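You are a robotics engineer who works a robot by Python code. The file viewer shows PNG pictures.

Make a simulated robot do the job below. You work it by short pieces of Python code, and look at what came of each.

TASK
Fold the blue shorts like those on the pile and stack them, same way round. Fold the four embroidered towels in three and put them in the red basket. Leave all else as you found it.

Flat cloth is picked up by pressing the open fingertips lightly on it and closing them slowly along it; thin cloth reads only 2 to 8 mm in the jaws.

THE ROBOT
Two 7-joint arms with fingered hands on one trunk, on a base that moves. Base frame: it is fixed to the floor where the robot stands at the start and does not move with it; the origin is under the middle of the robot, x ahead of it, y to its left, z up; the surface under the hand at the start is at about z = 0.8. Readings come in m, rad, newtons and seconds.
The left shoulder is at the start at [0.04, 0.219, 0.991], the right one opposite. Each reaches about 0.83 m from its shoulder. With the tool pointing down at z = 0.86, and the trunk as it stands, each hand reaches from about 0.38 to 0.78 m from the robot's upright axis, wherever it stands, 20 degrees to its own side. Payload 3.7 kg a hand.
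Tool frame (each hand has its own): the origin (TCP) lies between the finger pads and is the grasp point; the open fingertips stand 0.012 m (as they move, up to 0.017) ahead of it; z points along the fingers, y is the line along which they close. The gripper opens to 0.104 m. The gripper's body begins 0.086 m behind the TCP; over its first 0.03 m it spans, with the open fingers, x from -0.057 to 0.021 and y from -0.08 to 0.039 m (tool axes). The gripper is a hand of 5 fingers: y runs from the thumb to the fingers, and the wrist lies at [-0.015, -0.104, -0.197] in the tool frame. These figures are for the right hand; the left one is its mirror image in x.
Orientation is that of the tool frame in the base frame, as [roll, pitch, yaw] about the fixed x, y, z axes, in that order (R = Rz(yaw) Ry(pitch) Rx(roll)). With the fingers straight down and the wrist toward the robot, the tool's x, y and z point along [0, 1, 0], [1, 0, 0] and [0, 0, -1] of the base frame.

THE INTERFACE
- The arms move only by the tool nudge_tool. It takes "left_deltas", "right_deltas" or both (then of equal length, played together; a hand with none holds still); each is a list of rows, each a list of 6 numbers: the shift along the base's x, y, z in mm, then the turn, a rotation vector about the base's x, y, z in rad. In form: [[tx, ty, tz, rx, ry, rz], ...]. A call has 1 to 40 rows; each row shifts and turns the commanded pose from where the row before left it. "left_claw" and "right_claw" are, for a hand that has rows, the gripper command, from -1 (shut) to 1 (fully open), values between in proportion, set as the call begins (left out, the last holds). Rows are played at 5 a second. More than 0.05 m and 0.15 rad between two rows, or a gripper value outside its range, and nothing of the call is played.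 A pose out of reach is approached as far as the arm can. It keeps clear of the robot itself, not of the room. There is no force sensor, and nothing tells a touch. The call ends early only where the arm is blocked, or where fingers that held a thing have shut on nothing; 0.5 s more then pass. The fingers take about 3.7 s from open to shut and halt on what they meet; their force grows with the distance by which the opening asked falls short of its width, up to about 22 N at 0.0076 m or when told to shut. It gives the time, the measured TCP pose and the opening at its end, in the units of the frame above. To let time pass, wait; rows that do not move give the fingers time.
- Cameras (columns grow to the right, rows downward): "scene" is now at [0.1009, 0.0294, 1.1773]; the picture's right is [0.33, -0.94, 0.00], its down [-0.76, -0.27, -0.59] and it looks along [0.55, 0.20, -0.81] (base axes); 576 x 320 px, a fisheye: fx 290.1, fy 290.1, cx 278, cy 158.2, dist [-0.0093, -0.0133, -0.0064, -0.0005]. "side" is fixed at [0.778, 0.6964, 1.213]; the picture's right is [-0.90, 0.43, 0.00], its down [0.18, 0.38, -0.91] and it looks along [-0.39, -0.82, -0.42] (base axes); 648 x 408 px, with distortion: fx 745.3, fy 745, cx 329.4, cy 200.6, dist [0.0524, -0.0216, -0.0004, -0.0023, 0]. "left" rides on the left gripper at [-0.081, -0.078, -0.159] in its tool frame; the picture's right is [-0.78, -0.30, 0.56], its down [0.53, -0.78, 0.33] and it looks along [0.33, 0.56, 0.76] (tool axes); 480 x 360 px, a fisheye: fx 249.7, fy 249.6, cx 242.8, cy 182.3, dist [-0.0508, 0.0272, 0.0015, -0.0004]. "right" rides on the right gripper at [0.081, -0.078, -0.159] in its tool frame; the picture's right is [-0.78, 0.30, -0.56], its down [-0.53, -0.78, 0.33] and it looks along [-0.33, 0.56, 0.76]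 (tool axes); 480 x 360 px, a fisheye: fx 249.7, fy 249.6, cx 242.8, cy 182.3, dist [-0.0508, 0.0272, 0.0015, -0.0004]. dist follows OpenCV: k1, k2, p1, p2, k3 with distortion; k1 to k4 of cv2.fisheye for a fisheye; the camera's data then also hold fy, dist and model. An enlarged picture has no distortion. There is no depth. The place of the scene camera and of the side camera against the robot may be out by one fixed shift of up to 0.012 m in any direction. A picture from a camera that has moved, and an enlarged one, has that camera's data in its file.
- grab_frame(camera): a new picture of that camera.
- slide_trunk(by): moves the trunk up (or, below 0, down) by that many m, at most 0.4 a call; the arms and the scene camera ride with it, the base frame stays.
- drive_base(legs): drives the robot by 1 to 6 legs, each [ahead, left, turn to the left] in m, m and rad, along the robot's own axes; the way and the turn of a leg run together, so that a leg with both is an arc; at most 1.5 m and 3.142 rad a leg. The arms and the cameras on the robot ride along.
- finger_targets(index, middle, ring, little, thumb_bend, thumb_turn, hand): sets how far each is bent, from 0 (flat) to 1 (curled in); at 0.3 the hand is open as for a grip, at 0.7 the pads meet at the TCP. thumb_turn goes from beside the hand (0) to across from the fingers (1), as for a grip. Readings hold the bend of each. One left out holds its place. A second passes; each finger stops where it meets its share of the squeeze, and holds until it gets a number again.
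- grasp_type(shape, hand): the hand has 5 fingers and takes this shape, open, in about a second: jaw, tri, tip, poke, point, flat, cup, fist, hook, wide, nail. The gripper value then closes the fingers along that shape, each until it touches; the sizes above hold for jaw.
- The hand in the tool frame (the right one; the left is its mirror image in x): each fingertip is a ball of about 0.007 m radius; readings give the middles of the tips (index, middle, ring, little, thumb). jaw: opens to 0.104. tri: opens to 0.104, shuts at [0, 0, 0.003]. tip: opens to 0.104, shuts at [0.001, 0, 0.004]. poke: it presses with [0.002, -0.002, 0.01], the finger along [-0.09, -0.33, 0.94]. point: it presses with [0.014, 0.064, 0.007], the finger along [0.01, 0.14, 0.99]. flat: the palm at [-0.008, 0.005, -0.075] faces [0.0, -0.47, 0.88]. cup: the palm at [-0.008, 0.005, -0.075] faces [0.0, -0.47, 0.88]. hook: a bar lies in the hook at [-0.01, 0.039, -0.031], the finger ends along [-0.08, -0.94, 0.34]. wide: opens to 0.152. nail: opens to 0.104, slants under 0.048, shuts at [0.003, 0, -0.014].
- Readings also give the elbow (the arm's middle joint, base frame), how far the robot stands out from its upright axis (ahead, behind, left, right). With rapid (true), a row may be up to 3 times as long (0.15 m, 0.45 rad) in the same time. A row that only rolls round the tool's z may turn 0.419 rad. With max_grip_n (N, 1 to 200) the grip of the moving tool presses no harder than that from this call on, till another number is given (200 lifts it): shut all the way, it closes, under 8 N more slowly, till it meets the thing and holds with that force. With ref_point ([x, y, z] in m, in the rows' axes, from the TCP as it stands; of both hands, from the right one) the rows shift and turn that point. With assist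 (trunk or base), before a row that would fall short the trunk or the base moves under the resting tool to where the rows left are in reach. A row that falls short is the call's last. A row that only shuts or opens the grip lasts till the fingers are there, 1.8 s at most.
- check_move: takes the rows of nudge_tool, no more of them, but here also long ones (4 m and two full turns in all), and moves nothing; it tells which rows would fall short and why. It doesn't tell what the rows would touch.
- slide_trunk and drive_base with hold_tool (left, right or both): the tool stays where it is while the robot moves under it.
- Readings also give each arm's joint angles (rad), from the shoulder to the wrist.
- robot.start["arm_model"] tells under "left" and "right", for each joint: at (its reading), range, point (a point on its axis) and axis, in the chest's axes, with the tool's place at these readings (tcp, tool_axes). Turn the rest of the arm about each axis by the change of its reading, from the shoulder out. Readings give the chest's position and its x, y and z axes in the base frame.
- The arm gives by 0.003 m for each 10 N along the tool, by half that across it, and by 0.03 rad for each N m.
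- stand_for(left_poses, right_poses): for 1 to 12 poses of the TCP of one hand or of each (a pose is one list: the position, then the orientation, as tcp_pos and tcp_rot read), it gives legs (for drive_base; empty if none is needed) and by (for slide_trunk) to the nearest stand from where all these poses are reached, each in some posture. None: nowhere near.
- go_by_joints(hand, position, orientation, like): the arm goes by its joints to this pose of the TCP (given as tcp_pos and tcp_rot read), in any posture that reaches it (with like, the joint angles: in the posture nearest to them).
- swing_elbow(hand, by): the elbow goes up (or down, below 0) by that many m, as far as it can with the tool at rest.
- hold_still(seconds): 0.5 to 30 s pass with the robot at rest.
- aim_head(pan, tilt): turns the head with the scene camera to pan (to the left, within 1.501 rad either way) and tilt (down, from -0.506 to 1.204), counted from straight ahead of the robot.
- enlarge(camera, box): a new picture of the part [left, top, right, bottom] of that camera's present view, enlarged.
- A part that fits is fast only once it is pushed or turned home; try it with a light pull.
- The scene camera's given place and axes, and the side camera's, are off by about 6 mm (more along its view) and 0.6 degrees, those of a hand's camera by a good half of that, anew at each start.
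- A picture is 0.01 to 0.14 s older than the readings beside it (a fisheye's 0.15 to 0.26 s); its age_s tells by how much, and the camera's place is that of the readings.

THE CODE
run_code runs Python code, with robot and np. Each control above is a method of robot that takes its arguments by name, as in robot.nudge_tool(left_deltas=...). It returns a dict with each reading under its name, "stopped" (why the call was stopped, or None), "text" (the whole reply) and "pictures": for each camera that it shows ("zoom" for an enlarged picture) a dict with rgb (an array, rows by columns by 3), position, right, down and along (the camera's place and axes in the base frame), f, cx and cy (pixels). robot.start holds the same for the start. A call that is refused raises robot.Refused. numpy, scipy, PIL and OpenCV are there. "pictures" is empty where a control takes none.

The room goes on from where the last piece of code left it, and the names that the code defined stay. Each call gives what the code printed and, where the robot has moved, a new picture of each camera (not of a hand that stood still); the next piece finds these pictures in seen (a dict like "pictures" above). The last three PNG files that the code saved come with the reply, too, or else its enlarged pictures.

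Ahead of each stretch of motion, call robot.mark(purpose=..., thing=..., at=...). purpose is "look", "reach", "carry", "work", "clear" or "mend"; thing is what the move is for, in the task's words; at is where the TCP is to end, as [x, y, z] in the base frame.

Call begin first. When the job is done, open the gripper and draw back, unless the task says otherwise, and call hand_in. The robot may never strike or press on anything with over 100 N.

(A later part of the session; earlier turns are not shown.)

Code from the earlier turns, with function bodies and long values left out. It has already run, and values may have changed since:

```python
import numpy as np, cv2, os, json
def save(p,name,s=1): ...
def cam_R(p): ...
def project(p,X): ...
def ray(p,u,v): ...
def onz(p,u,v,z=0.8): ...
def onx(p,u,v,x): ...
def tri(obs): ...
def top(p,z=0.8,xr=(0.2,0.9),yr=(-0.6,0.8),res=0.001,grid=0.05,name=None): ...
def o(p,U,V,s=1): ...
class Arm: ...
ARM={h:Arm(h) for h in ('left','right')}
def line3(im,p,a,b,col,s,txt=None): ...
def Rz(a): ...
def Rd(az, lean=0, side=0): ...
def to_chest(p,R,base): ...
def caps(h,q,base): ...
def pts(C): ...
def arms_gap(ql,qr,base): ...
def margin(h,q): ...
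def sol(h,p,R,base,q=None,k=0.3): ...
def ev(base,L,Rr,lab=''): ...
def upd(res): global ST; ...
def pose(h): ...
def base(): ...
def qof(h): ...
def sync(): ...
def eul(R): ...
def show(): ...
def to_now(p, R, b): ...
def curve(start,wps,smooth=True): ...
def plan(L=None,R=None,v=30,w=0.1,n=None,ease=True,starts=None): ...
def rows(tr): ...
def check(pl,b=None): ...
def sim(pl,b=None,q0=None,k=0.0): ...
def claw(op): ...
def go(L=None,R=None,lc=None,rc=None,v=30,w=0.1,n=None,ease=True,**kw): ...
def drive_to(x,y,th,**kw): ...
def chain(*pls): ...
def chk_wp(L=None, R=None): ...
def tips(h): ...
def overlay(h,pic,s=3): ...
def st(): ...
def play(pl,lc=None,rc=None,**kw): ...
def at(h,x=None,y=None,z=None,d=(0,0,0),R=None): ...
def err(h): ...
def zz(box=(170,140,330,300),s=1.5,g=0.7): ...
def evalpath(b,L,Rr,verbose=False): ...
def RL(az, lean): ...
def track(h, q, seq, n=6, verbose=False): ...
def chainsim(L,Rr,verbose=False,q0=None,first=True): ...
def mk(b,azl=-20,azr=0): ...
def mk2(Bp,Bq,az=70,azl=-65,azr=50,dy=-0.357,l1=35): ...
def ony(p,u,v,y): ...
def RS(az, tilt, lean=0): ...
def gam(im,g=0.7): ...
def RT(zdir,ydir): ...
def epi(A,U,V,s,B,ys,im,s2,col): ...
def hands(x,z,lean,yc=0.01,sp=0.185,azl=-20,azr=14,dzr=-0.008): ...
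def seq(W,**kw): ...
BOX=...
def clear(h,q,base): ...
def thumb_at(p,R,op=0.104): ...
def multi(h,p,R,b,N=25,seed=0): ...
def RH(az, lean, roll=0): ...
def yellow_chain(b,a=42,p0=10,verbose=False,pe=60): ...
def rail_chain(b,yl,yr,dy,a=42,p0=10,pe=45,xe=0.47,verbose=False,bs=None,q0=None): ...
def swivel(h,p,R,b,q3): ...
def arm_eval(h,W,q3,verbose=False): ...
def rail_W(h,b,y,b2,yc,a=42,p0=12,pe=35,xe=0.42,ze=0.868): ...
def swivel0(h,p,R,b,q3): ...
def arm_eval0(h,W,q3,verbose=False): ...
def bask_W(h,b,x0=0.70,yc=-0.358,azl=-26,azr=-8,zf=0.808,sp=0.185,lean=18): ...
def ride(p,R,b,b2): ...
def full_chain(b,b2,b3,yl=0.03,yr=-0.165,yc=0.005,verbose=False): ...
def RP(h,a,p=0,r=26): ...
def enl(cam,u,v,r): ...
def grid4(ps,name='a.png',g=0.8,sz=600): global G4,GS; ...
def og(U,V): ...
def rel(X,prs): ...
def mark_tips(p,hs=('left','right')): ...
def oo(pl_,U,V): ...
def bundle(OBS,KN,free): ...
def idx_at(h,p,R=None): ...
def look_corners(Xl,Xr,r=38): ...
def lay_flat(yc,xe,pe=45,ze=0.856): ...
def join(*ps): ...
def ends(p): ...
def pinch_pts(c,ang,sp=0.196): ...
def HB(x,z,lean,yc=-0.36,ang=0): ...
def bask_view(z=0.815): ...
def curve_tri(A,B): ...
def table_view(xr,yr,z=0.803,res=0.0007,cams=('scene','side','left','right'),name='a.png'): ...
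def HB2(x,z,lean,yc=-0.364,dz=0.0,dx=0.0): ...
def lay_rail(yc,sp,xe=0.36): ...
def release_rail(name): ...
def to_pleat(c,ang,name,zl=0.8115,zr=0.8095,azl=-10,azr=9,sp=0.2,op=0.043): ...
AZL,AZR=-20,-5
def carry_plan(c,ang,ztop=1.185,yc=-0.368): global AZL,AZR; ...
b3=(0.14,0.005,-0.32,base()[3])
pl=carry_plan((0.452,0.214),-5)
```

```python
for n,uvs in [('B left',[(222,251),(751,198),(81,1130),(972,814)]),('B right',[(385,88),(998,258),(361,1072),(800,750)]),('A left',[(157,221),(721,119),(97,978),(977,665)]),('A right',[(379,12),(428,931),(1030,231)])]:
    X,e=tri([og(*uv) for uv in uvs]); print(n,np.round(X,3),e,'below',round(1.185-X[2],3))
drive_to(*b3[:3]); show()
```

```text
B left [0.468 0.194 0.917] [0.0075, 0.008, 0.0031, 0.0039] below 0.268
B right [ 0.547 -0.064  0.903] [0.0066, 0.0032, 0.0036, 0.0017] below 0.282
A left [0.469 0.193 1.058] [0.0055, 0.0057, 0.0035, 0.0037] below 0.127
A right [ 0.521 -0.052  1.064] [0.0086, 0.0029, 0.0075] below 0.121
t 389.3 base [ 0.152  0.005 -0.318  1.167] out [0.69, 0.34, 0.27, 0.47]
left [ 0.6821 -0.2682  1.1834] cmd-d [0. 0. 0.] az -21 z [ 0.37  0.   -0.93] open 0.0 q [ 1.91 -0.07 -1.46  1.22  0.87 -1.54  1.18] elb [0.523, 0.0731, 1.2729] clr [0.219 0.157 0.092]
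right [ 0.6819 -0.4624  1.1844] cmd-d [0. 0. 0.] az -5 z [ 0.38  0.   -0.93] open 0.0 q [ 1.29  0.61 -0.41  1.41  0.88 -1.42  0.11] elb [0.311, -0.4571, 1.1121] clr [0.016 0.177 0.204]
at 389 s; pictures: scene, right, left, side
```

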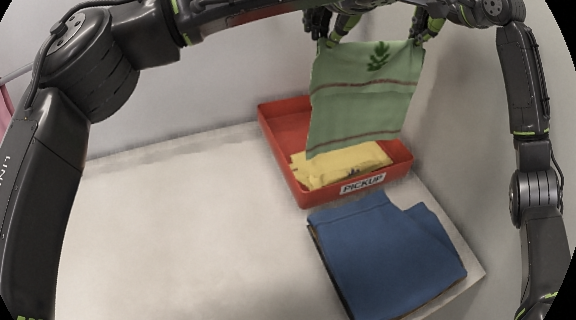

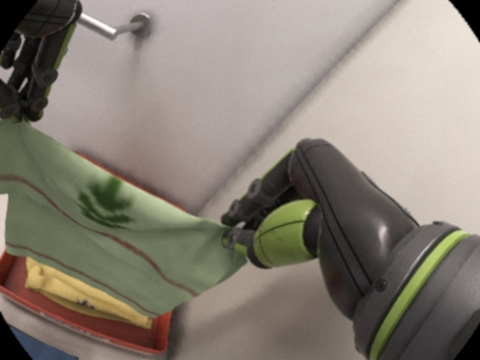

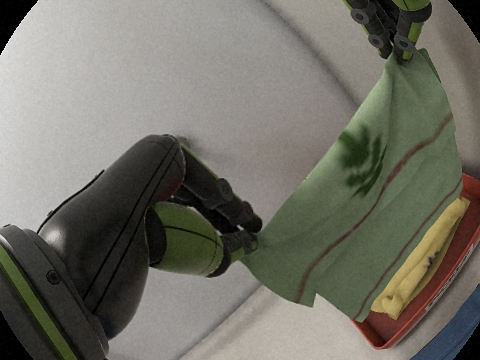

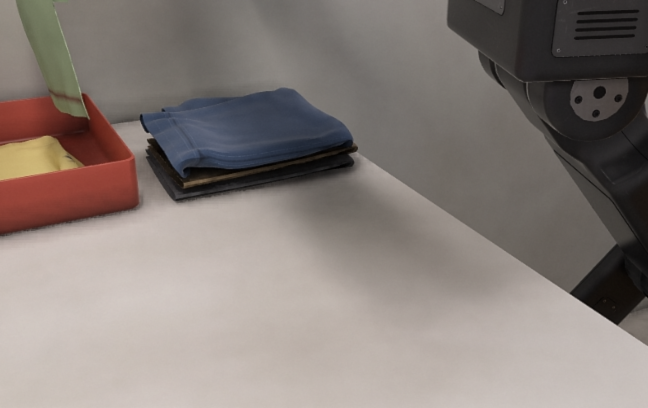

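```python
robot.mark(purpose='work',thing='green towel',at=[0.70,-0.273,0.83])
yc=-0.372; AZL,AZR=-21,-7
Wb=[HB2(0.684,1.135,22,yc),HB2(0.697,1.096,22,yc),HB2(0.745,1.056,24,yc),HB2(0.832,0.958,30,yc)]
pl=plan(L=[w[0] for w in Wb],R=[w[1] for w in Wb],v=20); sim(pl); print(check(pl)); play(pl); show()
grid4([enl('side',100,150,100),enl('scene',340,152,70),enl('left',340,230,130),enl('right',130,230,130)],g=0.7)
```

```text
sim left maxerr 0.000 minclr(wall,tab,chest) [0.142 0.1   0.093] margin 0.23 qend [ 1.48 -0.17 -1.76  0.7   0.47 -0.93  1.29]
 sim right maxerr 0.000 minclr(wall,tab,chest) [0.013 0.108 0.148] margin 0.59 qend [ 1.12  0.29 -0.47  0.68  0.87 -0.58 -0.29]
 gap 0.011
every row is in reach
t 394.8 base [ 0.152  0.007 -0.318  1.167] out [0.82, 0.34, 0.28, 0.37]
left [ 0.8315 -0.2734  0.9586] cmd-d [-0.5  1.6  0.6] az -24 z [ 0.5   0.   -0.87] open 0.0 q [ 1.43 -0.16 -1.62  0.71  0.36 -0.96  1.22] elb [0.5241, 0.0431, 1.124] clr [0.143 0.127 0.094]
right [ 0.8315 -0.4672  0.9591] cmd-d [-0.5  1.8  1.1] az -8 z [ 0.5  -0.01 -0.87] open 0.0 q [ 1.11  0.3  -0.46  0.71  0.85 -0.6  -0.26] elb [0.359, -0.38, 1.048] clr [0.018 0.113 0.149]
at 395 s; pictures: scene, right, left, side, a.png
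```

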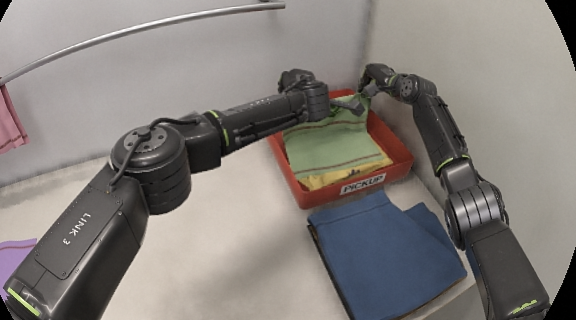

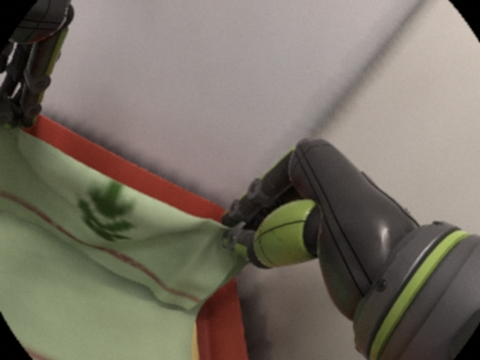

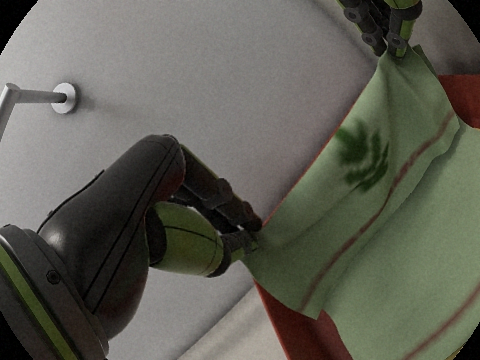

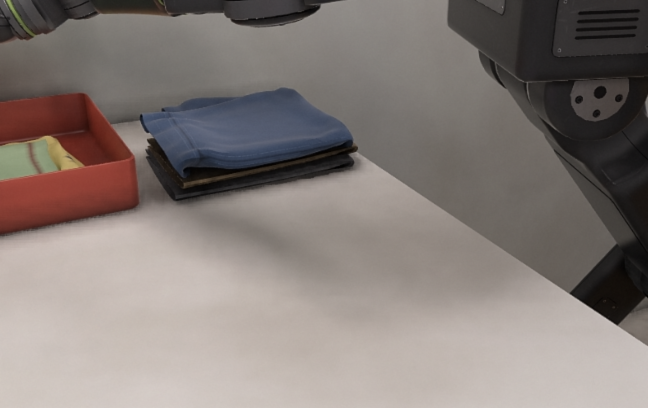

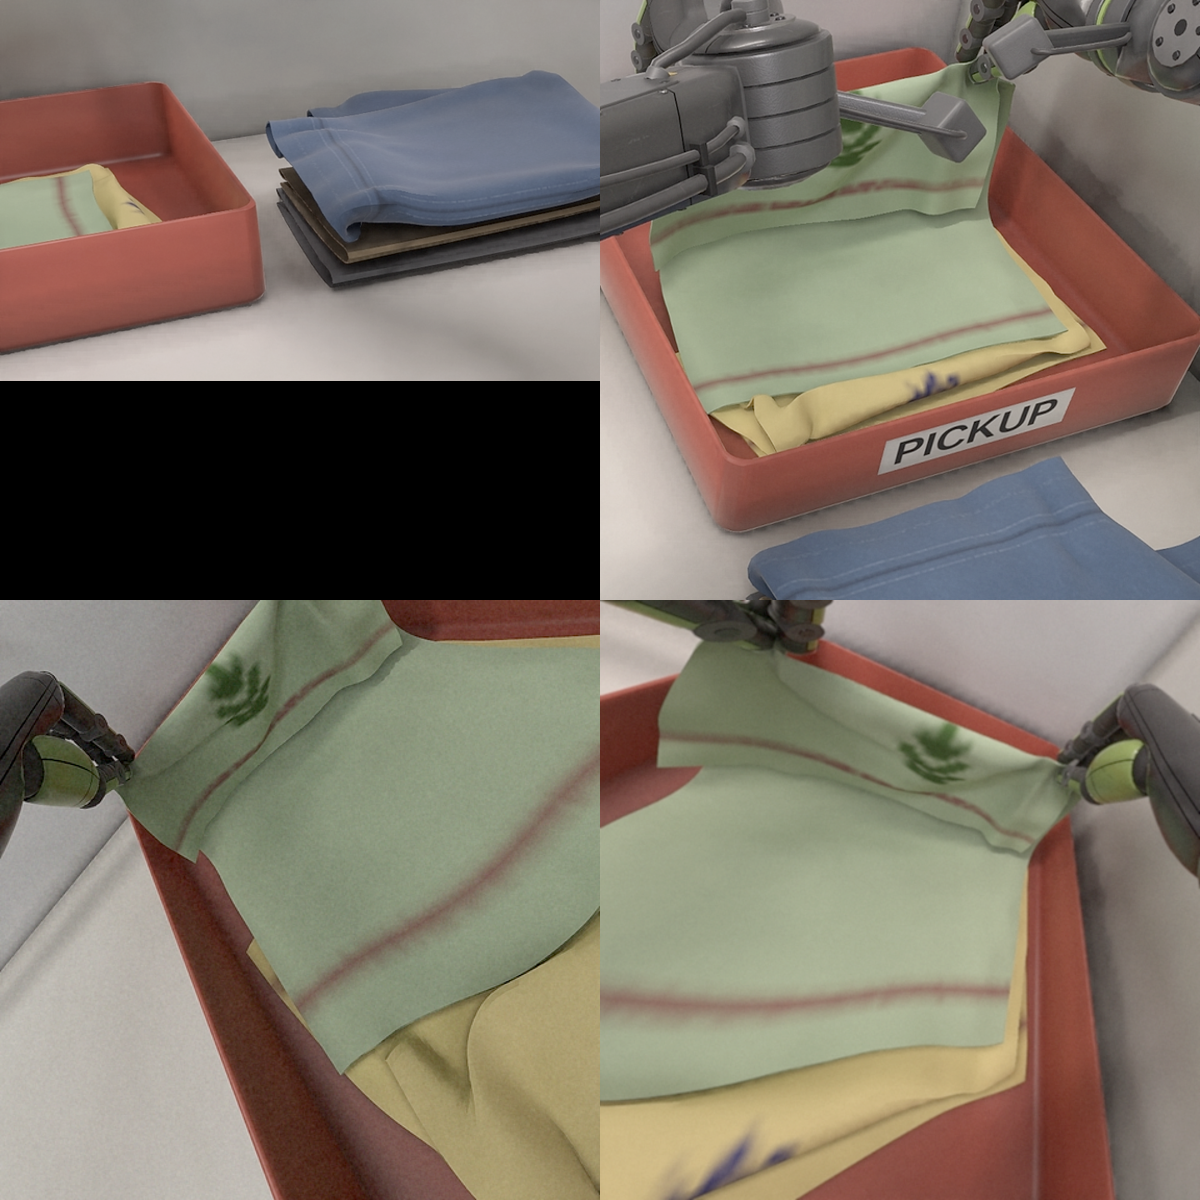

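```python
for n,uv in [('L left cam',(343,1074)),('L scene',(710,414)),('mid left cam',(540,960)),('R right cam',(1003,1043)),('mid right cam',(660,1101)),('R scene',(1067,334)),('mid scene',(880,372))]: print(n,np.round(onz(*og(*uv),0.814),3))
print('A L',tri([og(195,863),og(658,766),og(656,270)])); print('A R',tri([og(402,642),og(1029,852),og(980,208)]))
```

```text
L left cam [ 0.695 -0.236  0.814]
L scene [ 0.701 -0.225  0.814]
mid left cam [ 0.687 -0.341  0.814]
R right cam [ 0.703 -0.496  0.814]
mid right cam [ 0.701 -0.344  0.814]
R scene [ 0.692 -0.487  0.814]
mid scene [ 0.7   -0.347  0.814]
A L (array([ 0.8218, -0.2308,  0.8303]), [0.0063, 0.0031, 0.0036])
A R (array([ 0.8238, -0.5008,  0.8232]), [0.0078, 0.0043, 0.0059])
at 395 s; pictures: none, as the robot has not moved
```

```python
Wb2=[HB2(0.833,0.938,30,yc),HB2(0.80,0.91,27,yc),HB2(0.75,0.868,20,yc),HB2(0.706,0.833,10,yc,dz=-0.002)]
pl=plan(L=[w[0] for w in Wb2],R=[w[1] for w in Wb2],v=17); sim(pl); play(pl); show()
grid4([enl('side',70,160,70),enl('scene',345,152,55),enl('left',310,170,130),enl('right',150,180,130)],g=0.65)
```

```text
sim left maxerr 0.000 minclr(wall,tab,chest) [0.141 0.027 0.089] margin 0.21 qend [ 1.25 -0.11 -1.6   0.98  0.49 -1.13  1.3 ]
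 sim right maxerr 0.000 minclr(wall,tab,chest) [0.014 0.023 0.144] margin 0.59 qend [ 0.8   0.49 -0.49  1.1   0.73 -0.9  -0.04]
 gap 0.012
t 398.8 base [ 0.151  0.007 -0.318  1.168] out [0.72, 0.34, 0.28, 0.43]
left [ 0.7053 -0.2731  0.8345] cmd-d [-0.7  1.9  0.5] az -21 z [ 0.18  0.   -0.98] open 0.0 q [ 1.24 -0.1  -1.59  1.    0.47 -1.15  1.31] elb [0.5208, 0.064, 1.067] clr [0.217 0.03  0.09 ]
right [ 0.7054 -0.4673  0.8334] cmd-d [-0.6  1.7  1.4] az -7 z [ 0.17 -0.   -0.98] open 0.0 q [ 0.79  0.49 -0.48  1.12  0.72 -0.91 -0.04] elb [0.2779, -0.4109, 0.98] clr [0.015 0.028 0.162]
at 399 s; pictures: scene, right, left, side, a.png
```

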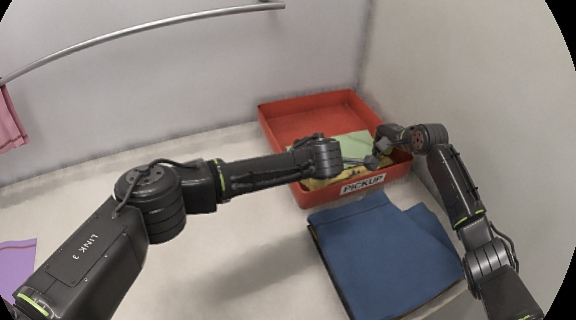

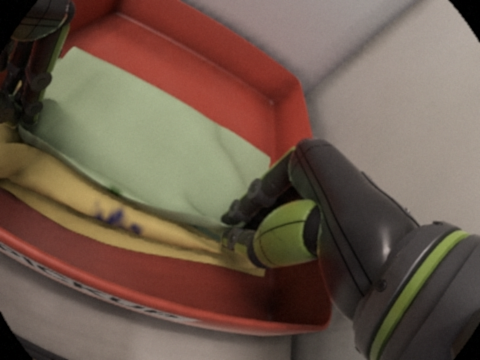

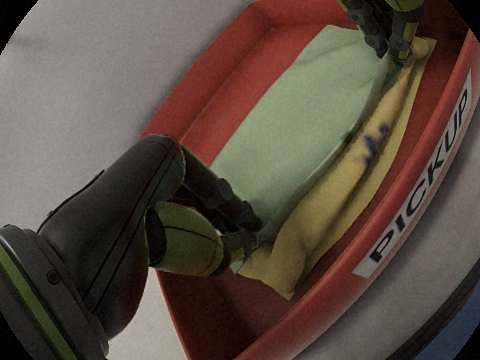

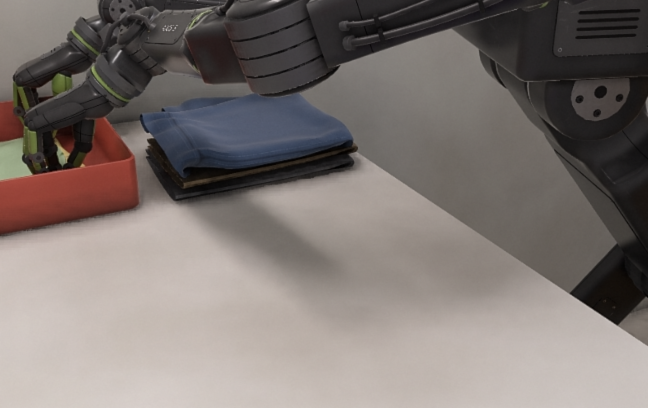

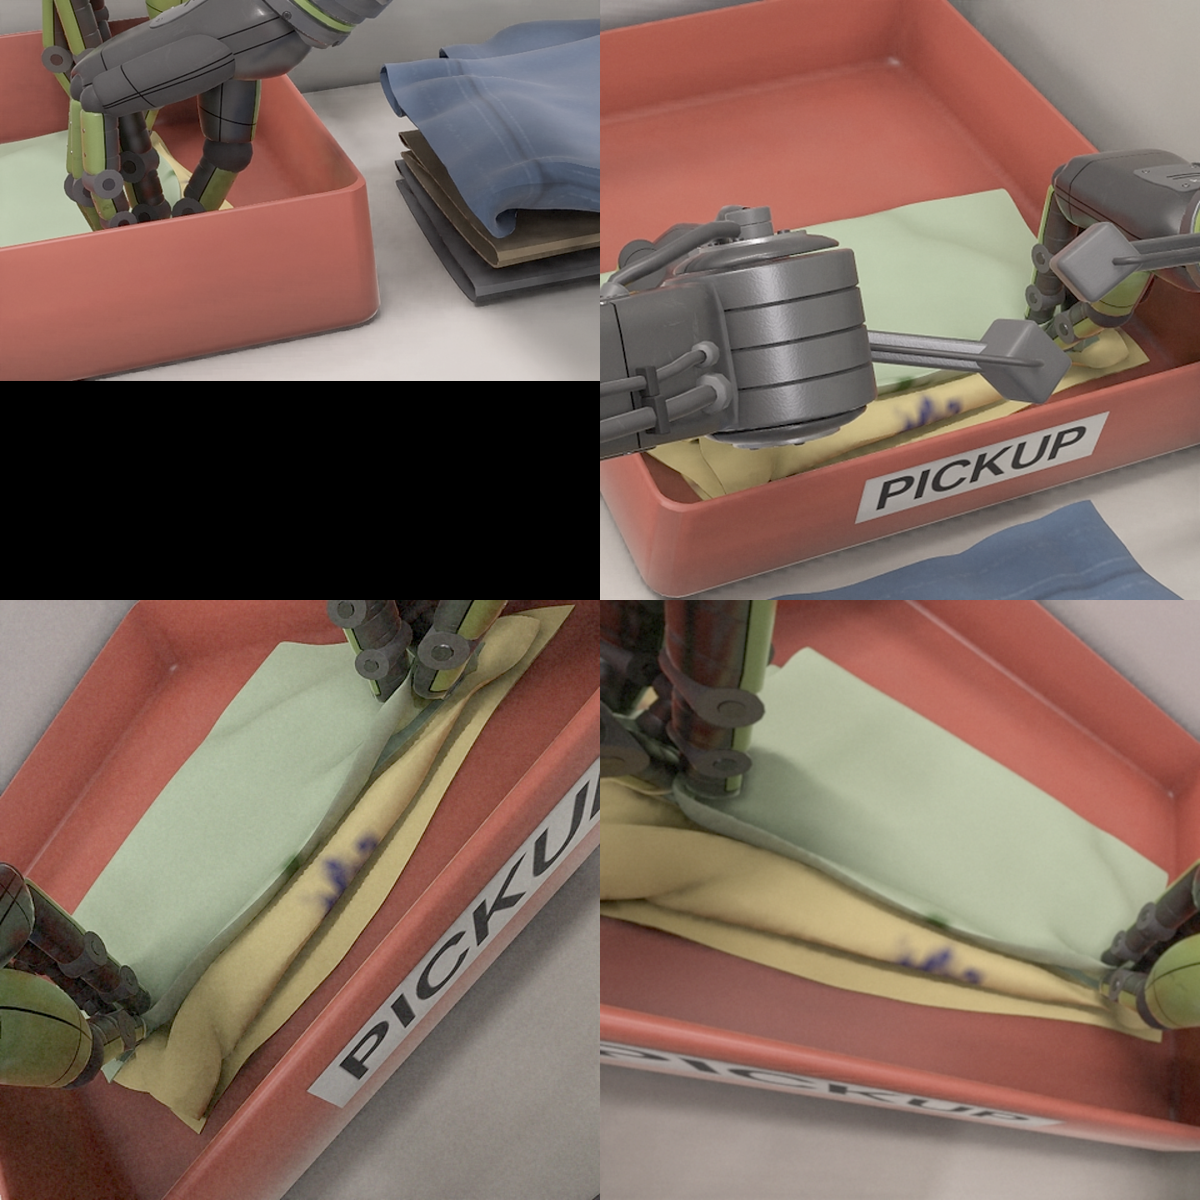

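```python
import inspect
show()
```

```text
t 398.8 base [ 0.151  0.007 -0.318  1.168] out [0.72, 0.34, 0.28, 0.43]
left [ 0.7053 -0.2731  0.8345] cmd-d [-0.7  1.9  0.5] az -21 z [ 0.18  0.   -0.98] open 0.0 q [ 1.24 -0.1  -1.59  1.    0.47 -1.15  1.31] elb [0.5208, 0.064, 1.067] clr [0.217 0.03  0.09 ]
right [ 0.7054 -0.4673  0.8334] cmd-d [-0.6  1.7  1.4] az -7 z [ 0.17 -0.   -0.98] open 0.0 q [ 0.79  0.49 -0.48  1.12  0.72 -0.91 -0.04] elb [0.2779, -0.4109, 0.98] clr [0.015 0.028 0.162]
at 399 s; pictures: none, as the robot has not moved
```

```python
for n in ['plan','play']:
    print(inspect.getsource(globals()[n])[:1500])
p1=plan(L=[at('left',d=(-0.002,0,0.003))],R=[at('right',d=(-0.002,0,0.003))],n=5,ease=False)
e=ends(p1)
W={'left':[(e['left'][0]+[0,0,0.03],e['left'][1]),(e['left'][0]+[-0.003,0.02,0.08],RL(-19,15)),(e['left'][0]+[-0.01,0.10,0.165],RL(-14,25))],
   'right':[(e['right'][0]+[0,0,0.03],e['right'][1]),(e['right'][0]+[-0.003,0.01,0.08],RL(-6,15)),(e['right'][0]+[-0.01,0.05,0.165],RL(-4,25))]}
p2=plan(L=W['left'],R=W['right'],v=22,starts=e)
pl=join(p1,p2); sim(pl); print(len(pl['left'][0]),check(pl))
```

```text
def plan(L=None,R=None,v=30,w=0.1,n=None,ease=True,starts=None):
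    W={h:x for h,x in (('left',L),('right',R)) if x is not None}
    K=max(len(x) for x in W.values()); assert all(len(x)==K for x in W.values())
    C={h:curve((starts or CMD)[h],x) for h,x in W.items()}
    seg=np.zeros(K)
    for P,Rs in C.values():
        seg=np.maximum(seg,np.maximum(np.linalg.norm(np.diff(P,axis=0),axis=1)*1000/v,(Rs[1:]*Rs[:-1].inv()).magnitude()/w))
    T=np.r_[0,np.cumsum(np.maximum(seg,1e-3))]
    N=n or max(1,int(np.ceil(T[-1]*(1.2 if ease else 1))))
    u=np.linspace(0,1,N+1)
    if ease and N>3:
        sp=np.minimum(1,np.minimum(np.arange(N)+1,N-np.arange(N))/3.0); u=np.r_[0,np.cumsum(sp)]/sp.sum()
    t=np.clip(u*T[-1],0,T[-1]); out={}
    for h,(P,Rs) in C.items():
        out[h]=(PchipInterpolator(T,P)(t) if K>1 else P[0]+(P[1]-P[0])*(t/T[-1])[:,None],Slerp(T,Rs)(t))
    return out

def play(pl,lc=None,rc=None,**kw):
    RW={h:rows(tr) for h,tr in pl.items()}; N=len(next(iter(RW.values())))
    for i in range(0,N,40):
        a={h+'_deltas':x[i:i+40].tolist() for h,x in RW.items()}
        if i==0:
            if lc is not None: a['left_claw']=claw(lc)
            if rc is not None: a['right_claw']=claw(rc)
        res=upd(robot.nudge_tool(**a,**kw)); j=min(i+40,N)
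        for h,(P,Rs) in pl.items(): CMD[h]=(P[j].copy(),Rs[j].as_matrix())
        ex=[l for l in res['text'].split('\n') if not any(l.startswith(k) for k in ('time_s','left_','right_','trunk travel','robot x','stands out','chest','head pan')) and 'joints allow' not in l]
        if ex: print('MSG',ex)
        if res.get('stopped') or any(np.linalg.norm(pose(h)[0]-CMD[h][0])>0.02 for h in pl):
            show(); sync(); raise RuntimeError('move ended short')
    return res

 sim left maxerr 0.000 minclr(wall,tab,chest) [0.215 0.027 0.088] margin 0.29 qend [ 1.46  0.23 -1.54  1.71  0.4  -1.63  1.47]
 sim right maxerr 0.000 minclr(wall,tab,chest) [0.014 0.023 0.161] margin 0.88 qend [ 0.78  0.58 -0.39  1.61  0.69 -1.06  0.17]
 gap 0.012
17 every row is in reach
at 399 s; pictures: scene, side
```

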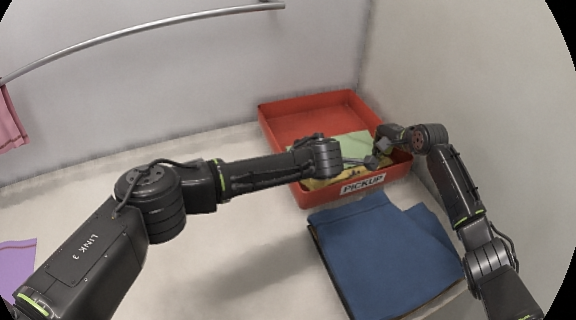

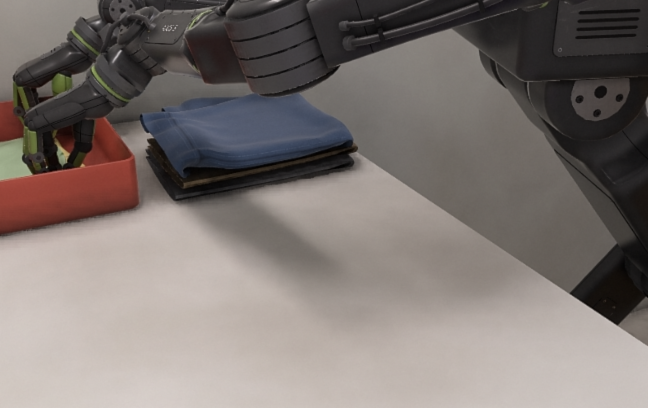

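```python
robot.mark(purpose='clear',thing='green towel',at=pl['left'][0][-1].round(3).tolist())
play(pl,lc=0.036,rc=0.036); show(); bask_view(0.822)
```

```text
t 403.4 base [ 0.151  0.008 -0.318  1.166] out [0.7, 0.34, 0.32, 0.47]
left [ 0.6931 -0.1734  1.0029] cmd-d [-0.9  1.6  0.9] az -15 z [ 0.42 -0.   -0.91] open 0.036 q [ 1.48  0.23 -1.54  1.72  0.41 -1.64  1.48] elb [0.5678, 0.158, 1.1392] clr [0.277 0.176 0.145]
right [ 0.6935 -0.4175  1.0011] cmd-d [-0.5  1.5  1.1] az -5 z [ 0.42 -0.   -0.91] open 0.0367 q [ 0.79  0.6  -0.4   1.63  0.69 -1.06  0.19] elb [0.2572, -0.4369, 0.9919] clr [0.059 0.062 0.185]
at 403 s; pictures: scene, right, left, side, a.png
```

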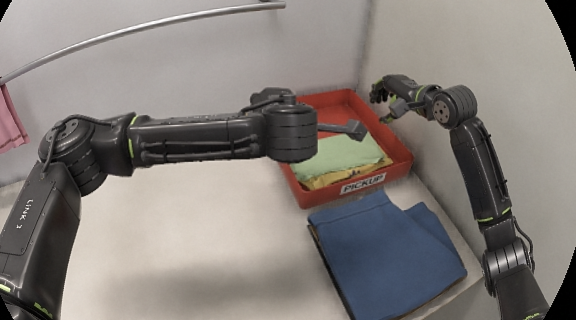

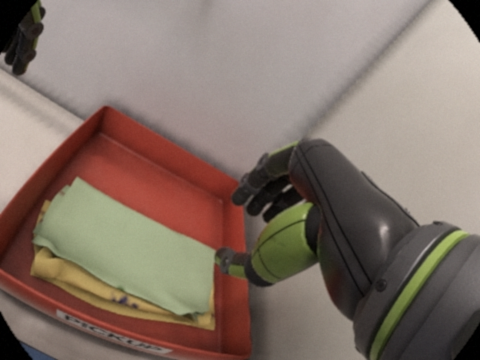

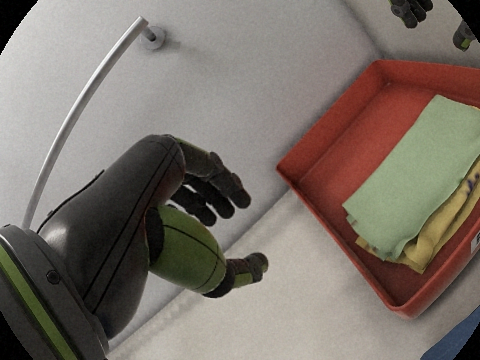

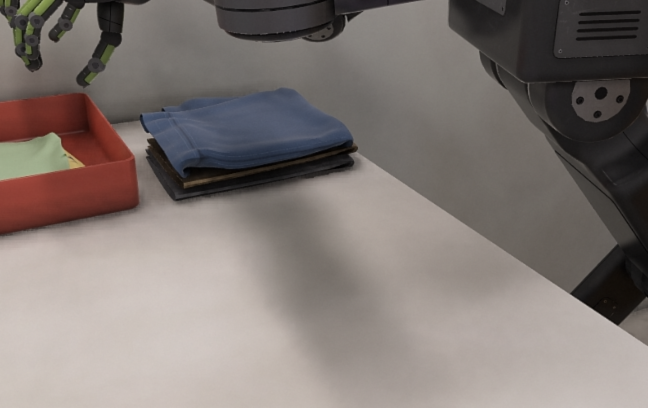

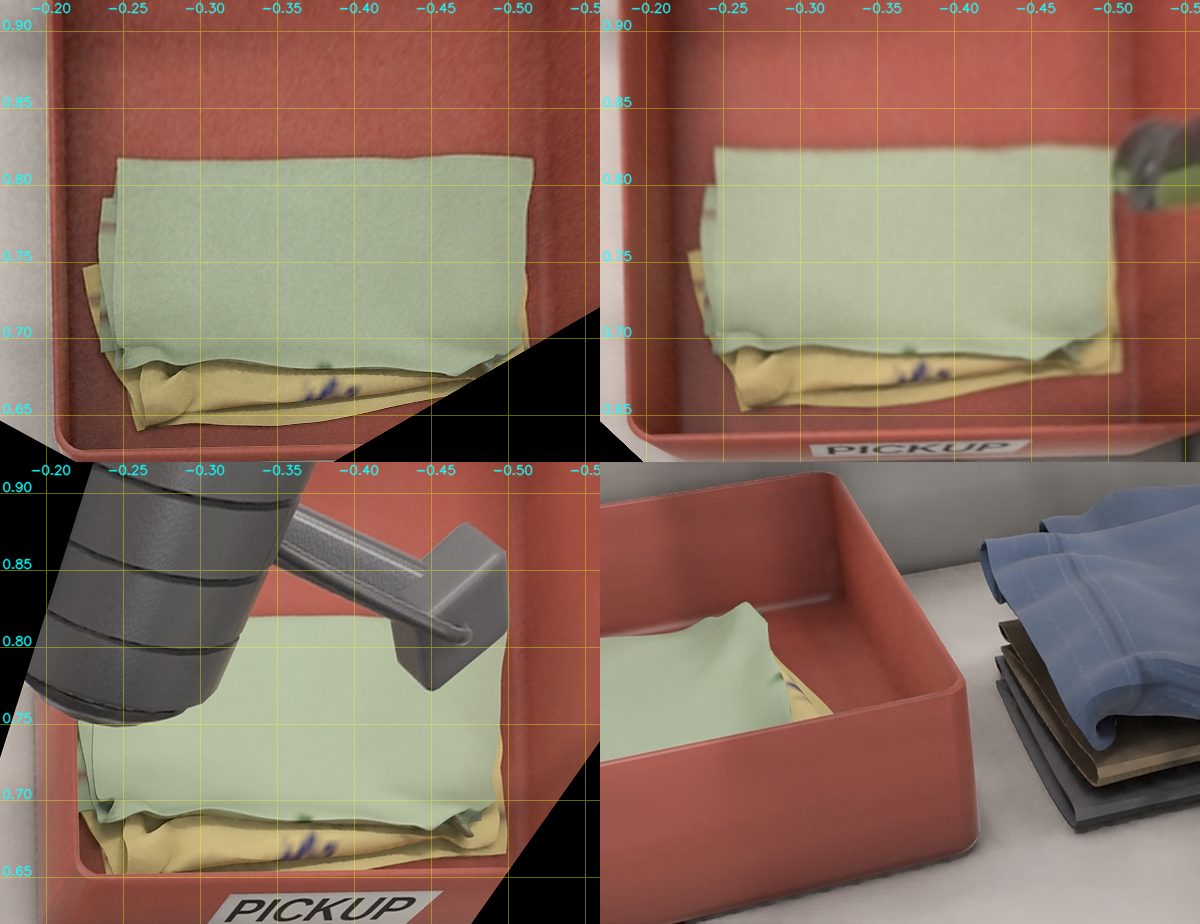

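```python
for c in caps('left',qof('left'),base()): print([np.round(x,3) for x in c])
print(BOX)
import time,itertools
t0=time.time(); res=[]
def best_q(h,p,R,b,q3s):
    out=[]
    for q3 in q3s:
        q0=qof(h).copy(); q0[2]=q3; pc,Rc=to_chest(p,R,b); q=q0
        for i in range(4):
            q[2]=q3; q,e=ARM[h].ik(pc,Rc,q)
        c=clear(h,q,b); m=margin(h,q).min()
        out.append((min(0.06-10*e,c[0]+0.01,c[1]+0.05,c[2],m/5),q.copy(),e,np.round(c,3),m))
    return max(out,key=lambda x:x[0])
for bx,by,th in itertools.product((-0.12,-0.05),(0.35,0.45,0.53),(0,0.2,0.4)):
    b=(bx,by,th,1.166)
    for azl in (-10,0,10):
        s=best_q('left',[0.43,0.78,0.812],Rd(azl),b,(-1.5,-0.8,-0.2,0.4))
        res.append((s[0],b,azl,s))
res.sort(key=lambda x:-x[0])
for r in res[:14]: print(round(r[0],3),r[1],r[2],np.round(r[3][1],2),round(r[3][2],3),r[3][3],round(r[3][4],2))
print(time.time()-t0)
```

```text
[array([0.256, 0.203, 1.167]), array([0.569, 0.155, 1.139]), np.float64(0.06)]
[array([0.569, 0.155, 1.139]), array([ 0.519, -0.134,  1.142]), np.float64(0.05)]
[array([ 0.533, -0.137,  1.169]), array([ 0.505, -0.131,  1.116]), np.float64(0.05)]
[array([ 0.519, -0.134,  1.142]), array([ 0.613, -0.15 ,  1.09 ]), np.float64(0.045)]
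[array([ 0.622, -0.151,  1.094]), array([ 0.683, -0.163,  1.079]), np.float64(0.04)]
[array([ 0.682, -0.165,  1.079]), array([ 0.685, -0.165,  1.025]), np.float64(0.03)]
[array([ 0.538, -0.234,  1.109]), array([ 0.549, -0.174,  1.115]), np.float64(0.027)]
{'basket': ([0.635, -0.55, 0.8], [1.005, -0.203, 0.865]), 'pile': ([0.29, -0.5, 0.8], [0.6, -0.2, 0.875]), 'rail': ([0.868, -0.25, 1.195], [1.02, 0.78, 1.22])}
0.008 (-0.05, 0.35, 0.4, 1.166) 10 [ 0.61 -0.1   0.22  1.36  0.04 -1.36 -0.42] 0.0 [-0.002  0.077  0.028] 0.31
0.008 (-0.12, 0.35, 0.4, 1.166) 10 [ 0.85 -0.14  0.3   0.96 -0.07 -1.16 -0.42] 0.0 [-0.002  0.077  0.056] 0.26
0.007 (-0.12, 0.35, 0.2, 1.166) 10 [ 0.67  0.08  0.27  1.24  0.09 -1.29 -0.31] 0.0 [-0.003  0.077  0.074] 0.48
0.006 (-0.12, 0.45, 0.4, 1.166) 10 [ 0.71 -0.34  0.23  1.17 -0.23 -1.21 -0.3 ] 0.0 [-0.004  0.077  0.009] 0.06
0.006 (-0.05, 0.35, 0.2, 1.166) 10 [ 0.45  0.15  0.24  1.57  0.21 -1.42 -0.27] 0.0 [-0.004  0.077  0.076] 0.55
0.005 (-0.12, 0.45, 0.2, 1.166) 10 [ 0.58 -0.12  0.2   1.42 -0.09 -1.34 -0.2 ] 0.0 [-0.005  0.077  0.018] 0.28
0.005 (-0.05, 0.45, 0.2, 1.166) 10 [ 0.37 -0.06  0.14  1.74 -0.   -1.46 -0.17] 0.0 [-0.005  0.077  0.019] 0.34
0.005 (-0.12, 0.35, 0, 1.166) 10 [ 0.45  0.37  0.26  1.45  0.31 -1.34 -0.13] 0.0 [-0.005  0.077  0.13 ] 0.67
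0.004 (-0.05, 0.35, 0, 1.166) 10 [ 0.2   0.43  0.31  1.73  0.42 -1.4  -0.05] 0.0 [-0.006  0.077  0.148] 0.6
0.004 (-0.12, 0.45, 0, 1.166) 10 [ 0.41  0.17  0.17  1.63  0.1  -1.42 -0.01] 0.0 [-0.006  0.077  0.079] 0.57
0.004 (-0.05, 0.53, 0.4, 1.166) 10 [ 0.47 -0.04 -0.41  1.6   0.03 -1.42  0.21] 0.0 [-0.006  0.077  0.017] 0.37
0.004 (-0.05, 0.45, 0, 1.166) 10 [ 0.2   0.24  0.17  1.9   0.19 -1.49  0.07] 0.0 [-0.006  0.077  0.1  ] 0.52
0.004 (-0.12, 0.53, 0, 1.166) 10 [ 0.4  -0.    0.09  1.68 -0.09 -1.44  0.06] 0.0 [-0.006  0.077  0.033] 0.4
0.004 (-0.05, 0.45, 0.4, 1.166) 10 [ 0.53  0.12 -0.34  1.54  0.21 -1.36  0.14] 0.0 [-0.006  0.077  0.062] 0.52
0.9650204181671143
at 403 s; pictures: none, as the robot has not moved
```

```python
SP=0.194; AZL,AZR=-20,-5; b3=(0.14,0.005,-0.32,1.166)
def purple_chain(b,verbose=False,ang=5,dy=-0.08):
    b0=base(); c=(0.43,0.68+dy)
    pL,pR=pinch_pts(c,ang,0.2)
    cl,cr=[ride(*x,b3,b)[:2] for x in HB(0.67,1.185,22,-0.368)]
    Wb=[HB(0.67,1.185,22,-0.368),HB(0.69,1.09,20,-0.368),HB(0.84,0.95,32,-0.368),HB(0.72,0.85,14,-0.368)]
    L=[ride(*pose('left'),b0,b),([0.44,0.72,0.90],Rd(0),b),([*pL,0.85],Rd(-10+ang),b),([*pL,0.812],Rd(-10+ang),b),([pL[0]+0.035,pL[1]-0.04,0.99],RL(-12+ang,8),b),(*cl,b)]+[(*w[0],b3) for w in Wb]
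    Rr=[ride(*pose('right'),b0,b),([0.43,0.53,0.88],Rd(9),b),([0.43,0.57,0.812],Rd(9),b),([*pR,0.812],Rd(9+ang),b),([pR[0]+0.035,pR[1]-0.04,0.99],RL(6+ang,8),b),(*cr,b)]+[(*w[1],b3) for w in Wb]
    return chainsim(L,Rr,verbose=verbose)
res=[]
for bx,by,th in itertools.product((-0.14,-0.08),(0.40,0.46,0.52,0.56),(-0.15,0,0.15,0.3)):
    s,Q=purple_chain((bx,by,th,1.166))
    sc=min(0.06-10*s[0],s[1],s[3],s[4]/5,0.06-10*s[5],s[8],s[9]/5)
    res.append((sc,(bx,by,th),s))
res.sort(key=lambda x:-x[0])
np.set_printoptions(linewidth=200,suppress=True)
for r in res[:12]: print(round(r[0],3),r[1],r[2])
```

```text
-0.048 (-0.14, 0.4, 0.3) [ 0.    -0.048  0.039  0.089  0.197  0.     0.014  0.037  0.056  0.313 -0.016]
-0.071 (-0.14, 0.4, 0.15) [ 0.    -0.071  0.039  0.089  0.198  0.     0.014  0.037  0.04   0.202 -0.016]
-0.084 (-0.08, 0.4, 0.3) [ 0.    -0.084  0.039  0.089  0.198  0.     0.014  0.037  0.044  0.153 -0.016]
-0.086 (-0.14, 0.4, 0) [ 0.    -0.086  0.039  0.089  0.198  0.     0.014  0.037  0.035  0.032 -0.016]
-0.086 (-0.14, 0.46, 0.3) [ 0.    -0.086  0.039  0.089  0.198  0.     0.014  0.037  0.077  0.31  -0.016]
-0.101 (-0.08, 0.4, 0.15) [ 0.    -0.101  0.039  0.089  0.198  0.     0.014  0.037  0.024  0.238 -0.016]
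-0.109 (-0.14, 0.46, 0.15) [ 0.    -0.109  0.039  0.089  0.199  0.     0.014  0.037  0.052  0.371 -0.016]
-0.112 (-0.08, 0.4, 0) [ 0.    -0.112  0.039  0.089  0.199  0.     0.014  0.037  0.015  0.093 -0.016]
-0.116 (-0.08, 0.4, -0.15) [ 0.    -0.116  0.039  0.089  0.2    0.004  0.003  0.037  0.024  0.03  -0.017]
-0.12 (-0.14, 0.52, 0.3) [ 0.    -0.12   0.039  0.089  0.199  0.     0.014  0.037  0.105  0.34  -0.016]
-0.122 (-0.08, 0.46, 0.3) [ 0.    -0.122  0.039  0.089  0.199  0.     0.014  0.037  0.071  0.158 -0.016]
-0.125 (-0.14, 0.46, 0) [ 0.    -0.125  0.039  0.089  0.199  0.     0.014  0.037  0.036  0.198 -0.016]
at 403 s; pictures: none, as the robot has not moved
```

```python
def swiv(h,p,R,b,q3,q=None):
    q=(qof(h) if q is None else q).copy(); pc,Rc=to_chest(p,R,b)
    for t in np.linspace(q[2],q3,10):
        for i in range(3):
            q[2]=t; q,e=ARM[h].ik(pc,Rc,q)
    return q,e
def purple_W(b,ang=5,dy=-0.08):
    b0=base(); c=(0.43,0.68+dy)
    pL,pR=pinch_pts(c,ang,0.2)
    cl,cr=[ride(*x,b3,b)[:2] for x in HB(0.67,1.185,22,-0.368)]
    Wb=[HB(0.67,1.185,22,-0.368),HB(0.69,1.09,20,-0.368),HB(0.84,0.95,32,-0.368),HB(0.72,0.85,14,-0.368)]
    L=[([0.44,0.70,0.90],Rd(0),b),([*pL,0.85],Rd(-10+ang),b),([*pL,0.812],Rd(-10+ang),b),([pL[0]+0.035,pL[1]-0.04,0.99],RL(-12+ang,8),b),(*cl,b)]+[(*w[0],b3) for w in Wb]
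    Rr=[([0.43,0.53,0.88],Rd(9),b),([0.43,0.57,0.812],Rd(9),b),([*pR,0.812],Rd(9+ang),b),([pR[0]+0.035,pR[1]-0.04,0.99],RL(6+ang,8),b),(*cr,b)]+[(*w[1],b3) for w in Wb]
    return L,Rr
res=[]
for bx,by,th in itertools.product((-0.14,-0.08),(0.40,0.48,0.54),(0,0.15,0.3)):
  for q3 in (-1.1,-0.7,-0.3):
    b=(bx,by,th,1.166); L,Rr=purple_W(b)
    ql,_=swiv('left',*pose('left'),base(),q3)
    s,Q=chainsim([ride(*pose('left'),base(),b)]+L,[ride(*pose('right'),base(),b)]+Rr,q0={'left':ql,'right':qof('right')},first=False)
    sc=min(0.06-10*s[0],s[1],s[3],s[4]/5,0.06-10*s[5],s[8],s[9]/5)
    res.append((sc,(bx,by,th),q3,s,np.round(Q['left'],2)))
res.sort(key=lambda x:-x[0])
for r in res[:14]: print(round(r[0],3),*r[1:])
for q3 in (-1.54,-1.1,-0.7,-0.3):
    ql,_=swiv('left',*pose('left'),base(),q3); print(q3,np.round(ql,2),np.round(caps('left',ql,base())[0][1],3),np.round(clear('left',ql,base()),3))
```

```text
0.016 (-0.14, 0.4, 0.15) -0.7 [ 0.     0.028  0.039  0.046  0.081  0.     0.014  0.037  0.04   0.202 -0.018] [ 0.92 -0.21 -0.89  0.96 -0.13 -1.19  0.88]
0.016 (-0.08, 0.4, 0.3) -0.7 [ 0.     0.026  0.039  0.046  0.079  0.     0.014  0.037  0.044  0.153 -0.018] [ 0.92 -0.21 -0.89  0.96 -0.13 -1.19  0.88]
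0.016 (-0.14, 0.4, 0.3) -0.7 [ 0.     0.043  0.039  0.045  0.078  0.     0.014  0.037  0.056  0.313 -0.018] [ 0.92 -0.21 -0.89  0.96 -0.14 -1.19  0.88]
0.012 (-0.08, 0.4, 0.15) -0.7 [ 0.     0.012  0.039  0.047  0.085  0.     0.014  0.037  0.024  0.238 -0.018] [ 0.92 -0.21 -0.9   0.96 -0.12 -1.19  0.89]
0.006 (-0.14, 0.4, 0) -0.7 [ 0.     0.015  0.039  0.047  0.089  0.     0.014  0.037  0.035  0.032 -0.017] [ 0.93 -0.2  -0.91  0.96 -0.12 -1.19  0.89]
0.001 (-0.14, 0.48, 0.3) -0.7 [ 0.     0.001  0.039  0.043  0.065  0.     0.014  0.037  0.086  0.316 -0.018] [ 0.91 -0.22 -0.86  0.96 -0.16 -1.18  0.86]
-0.0 (-0.08, 0.4, 0) -0.7 [ 0.    -0.     0.039  0.049  0.097  0.     0.014  0.037  0.015  0.093 -0.018] [ 0.93 -0.2  -0.93  0.96 -0.1  -1.19  0.9 ]
-0.009 (-0.14, 0.4, 0.3) -0.3 [ 0.     0.047  0.039 -0.009  0.042  0.     0.014  0.037  0.056  0.313 -0.018] [ 0.89 -0.24 -0.81  0.96 -0.19 -1.18  0.83]
-0.011 (-0.14, 0.4, 0.15) -0.3 [ 0.     0.047  0.039 -0.011  0.039  0.     0.014  0.037  0.04   0.202 -0.018] [ 0.88 -0.24 -0.81  0.96 -0.2  -1.18  0.83]
-0.011 (-0.14, 0.48, 0.3) -0.3 [ 0.     0.047  0.039 -0.011  0.03   0.     0.014  0.037  0.086  0.316 -0.018] [ 0.88 -0.25 -0.79  0.96 -0.21 -1.18  0.82]
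-0.012 (-0.14, 0.48, 0.15) -0.3 [ 0.     0.046  0.039 -0.012  0.039  0.     0.014  0.037  0.059  0.378 -0.018] [ 0.88 -0.24 -0.81  0.96 -0.2  -1.18  0.83]
-0.012 (-0.14, 0.54, 0.3) -0.3 [ 0.     0.04   0.039 -0.012  0.032  0.     0.014  0.037  0.115  0.356 -0.018] [ 0.88 -0.24 -0.79  0.96 -0.21 -1.18  0.82]
-0.013 (-0.14, 0.48, 0.15) -0.7 [ 0.    -0.013  0.039  0.043  0.067  0.     0.014  0.037  0.059  0.378 -0.018] [ 0.91 -0.22 -0.86  0.96 -0.15 -1.18  0.87]
-0.013 (-0.14, 0.54, 0.15) -0.3 [ 0.     0.038  0.039 -0.013  0.034  0.     0.014  0.037  0.084  0.378 -0.018] [ 0.88 -0.24 -0.8   0.96 -0.21 -1.18  0.82]
-1.54 [ 1.47  0.23 -1.54  1.72  0.4  -1.64  1.47] [0.568 0.157 1.136] [0.275 0.174 0.145]
-1.1 [ 1.11  0.15 -1.13  1.72  0.05 -1.72  1.09] [0.538 0.141 1.036] [0.275 0.174 0.116]
-0.7 [ 0.83 -0.06 -0.78  1.72 -0.3  -1.67  0.71] [0.476 0.097 0.964] [0.275 0.104 0.054]
-0.3 [ 0.61 -0.36 -0.47  1.72 -0.63 -1.49  0.36] [0.392 0.033 0.935] [ 0.275  0.075 -0.015]
at 403 s; pictures: none, as the robot has not moved
```

```python
bP=(-0.13,0.405,0.25,base()[3])
print(chainsim([ride(*pose('left'),base(),bP)],[ride(*pose('right'),base(),bP)])[0])
robot.mark(purpose='reach',thing='purple towel',at=[0.43,0.57,0.812])
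drive_to(*bP[:3]); show()
table_view((0.25,0.78),(0.45,0.88),res=0.0009,cams=('scene','left','right'))
```

```text
[0.    0.035 0.216 0.146 0.305 0.    0.142 0.061 0.184 0.767 0.047]
t 406.8 base [-0.133  0.397  0.266  1.166] out [0.7, 0.34, 0.32, 0.47]
left [0.4191 0.5425 1.0026] cmd-d [0. 0. 0.] az 18 z [ 0.35  0.23 -0.91] open 0.036 q [ 1.48  0.23 -1.55  1.72  0.41 -1.64  1.48] elb [0.133, 0.751, 1.1389] clr [0.04  0.246 0.145]
right [0.5536 0.3379 1.0008] cmd-d [0. 0. 0.] az 29 z [ 0.35  0.23 -0.91] open 0.0367 q [ 0.79  0.6  -0.4   1.63  0.69 -1.06  0.19] elb [0.199, 0.0831, 0.9921] clr [0.408 0.133 0.185]
at 407 s; pictures: scene, right, left, side, a.png
```

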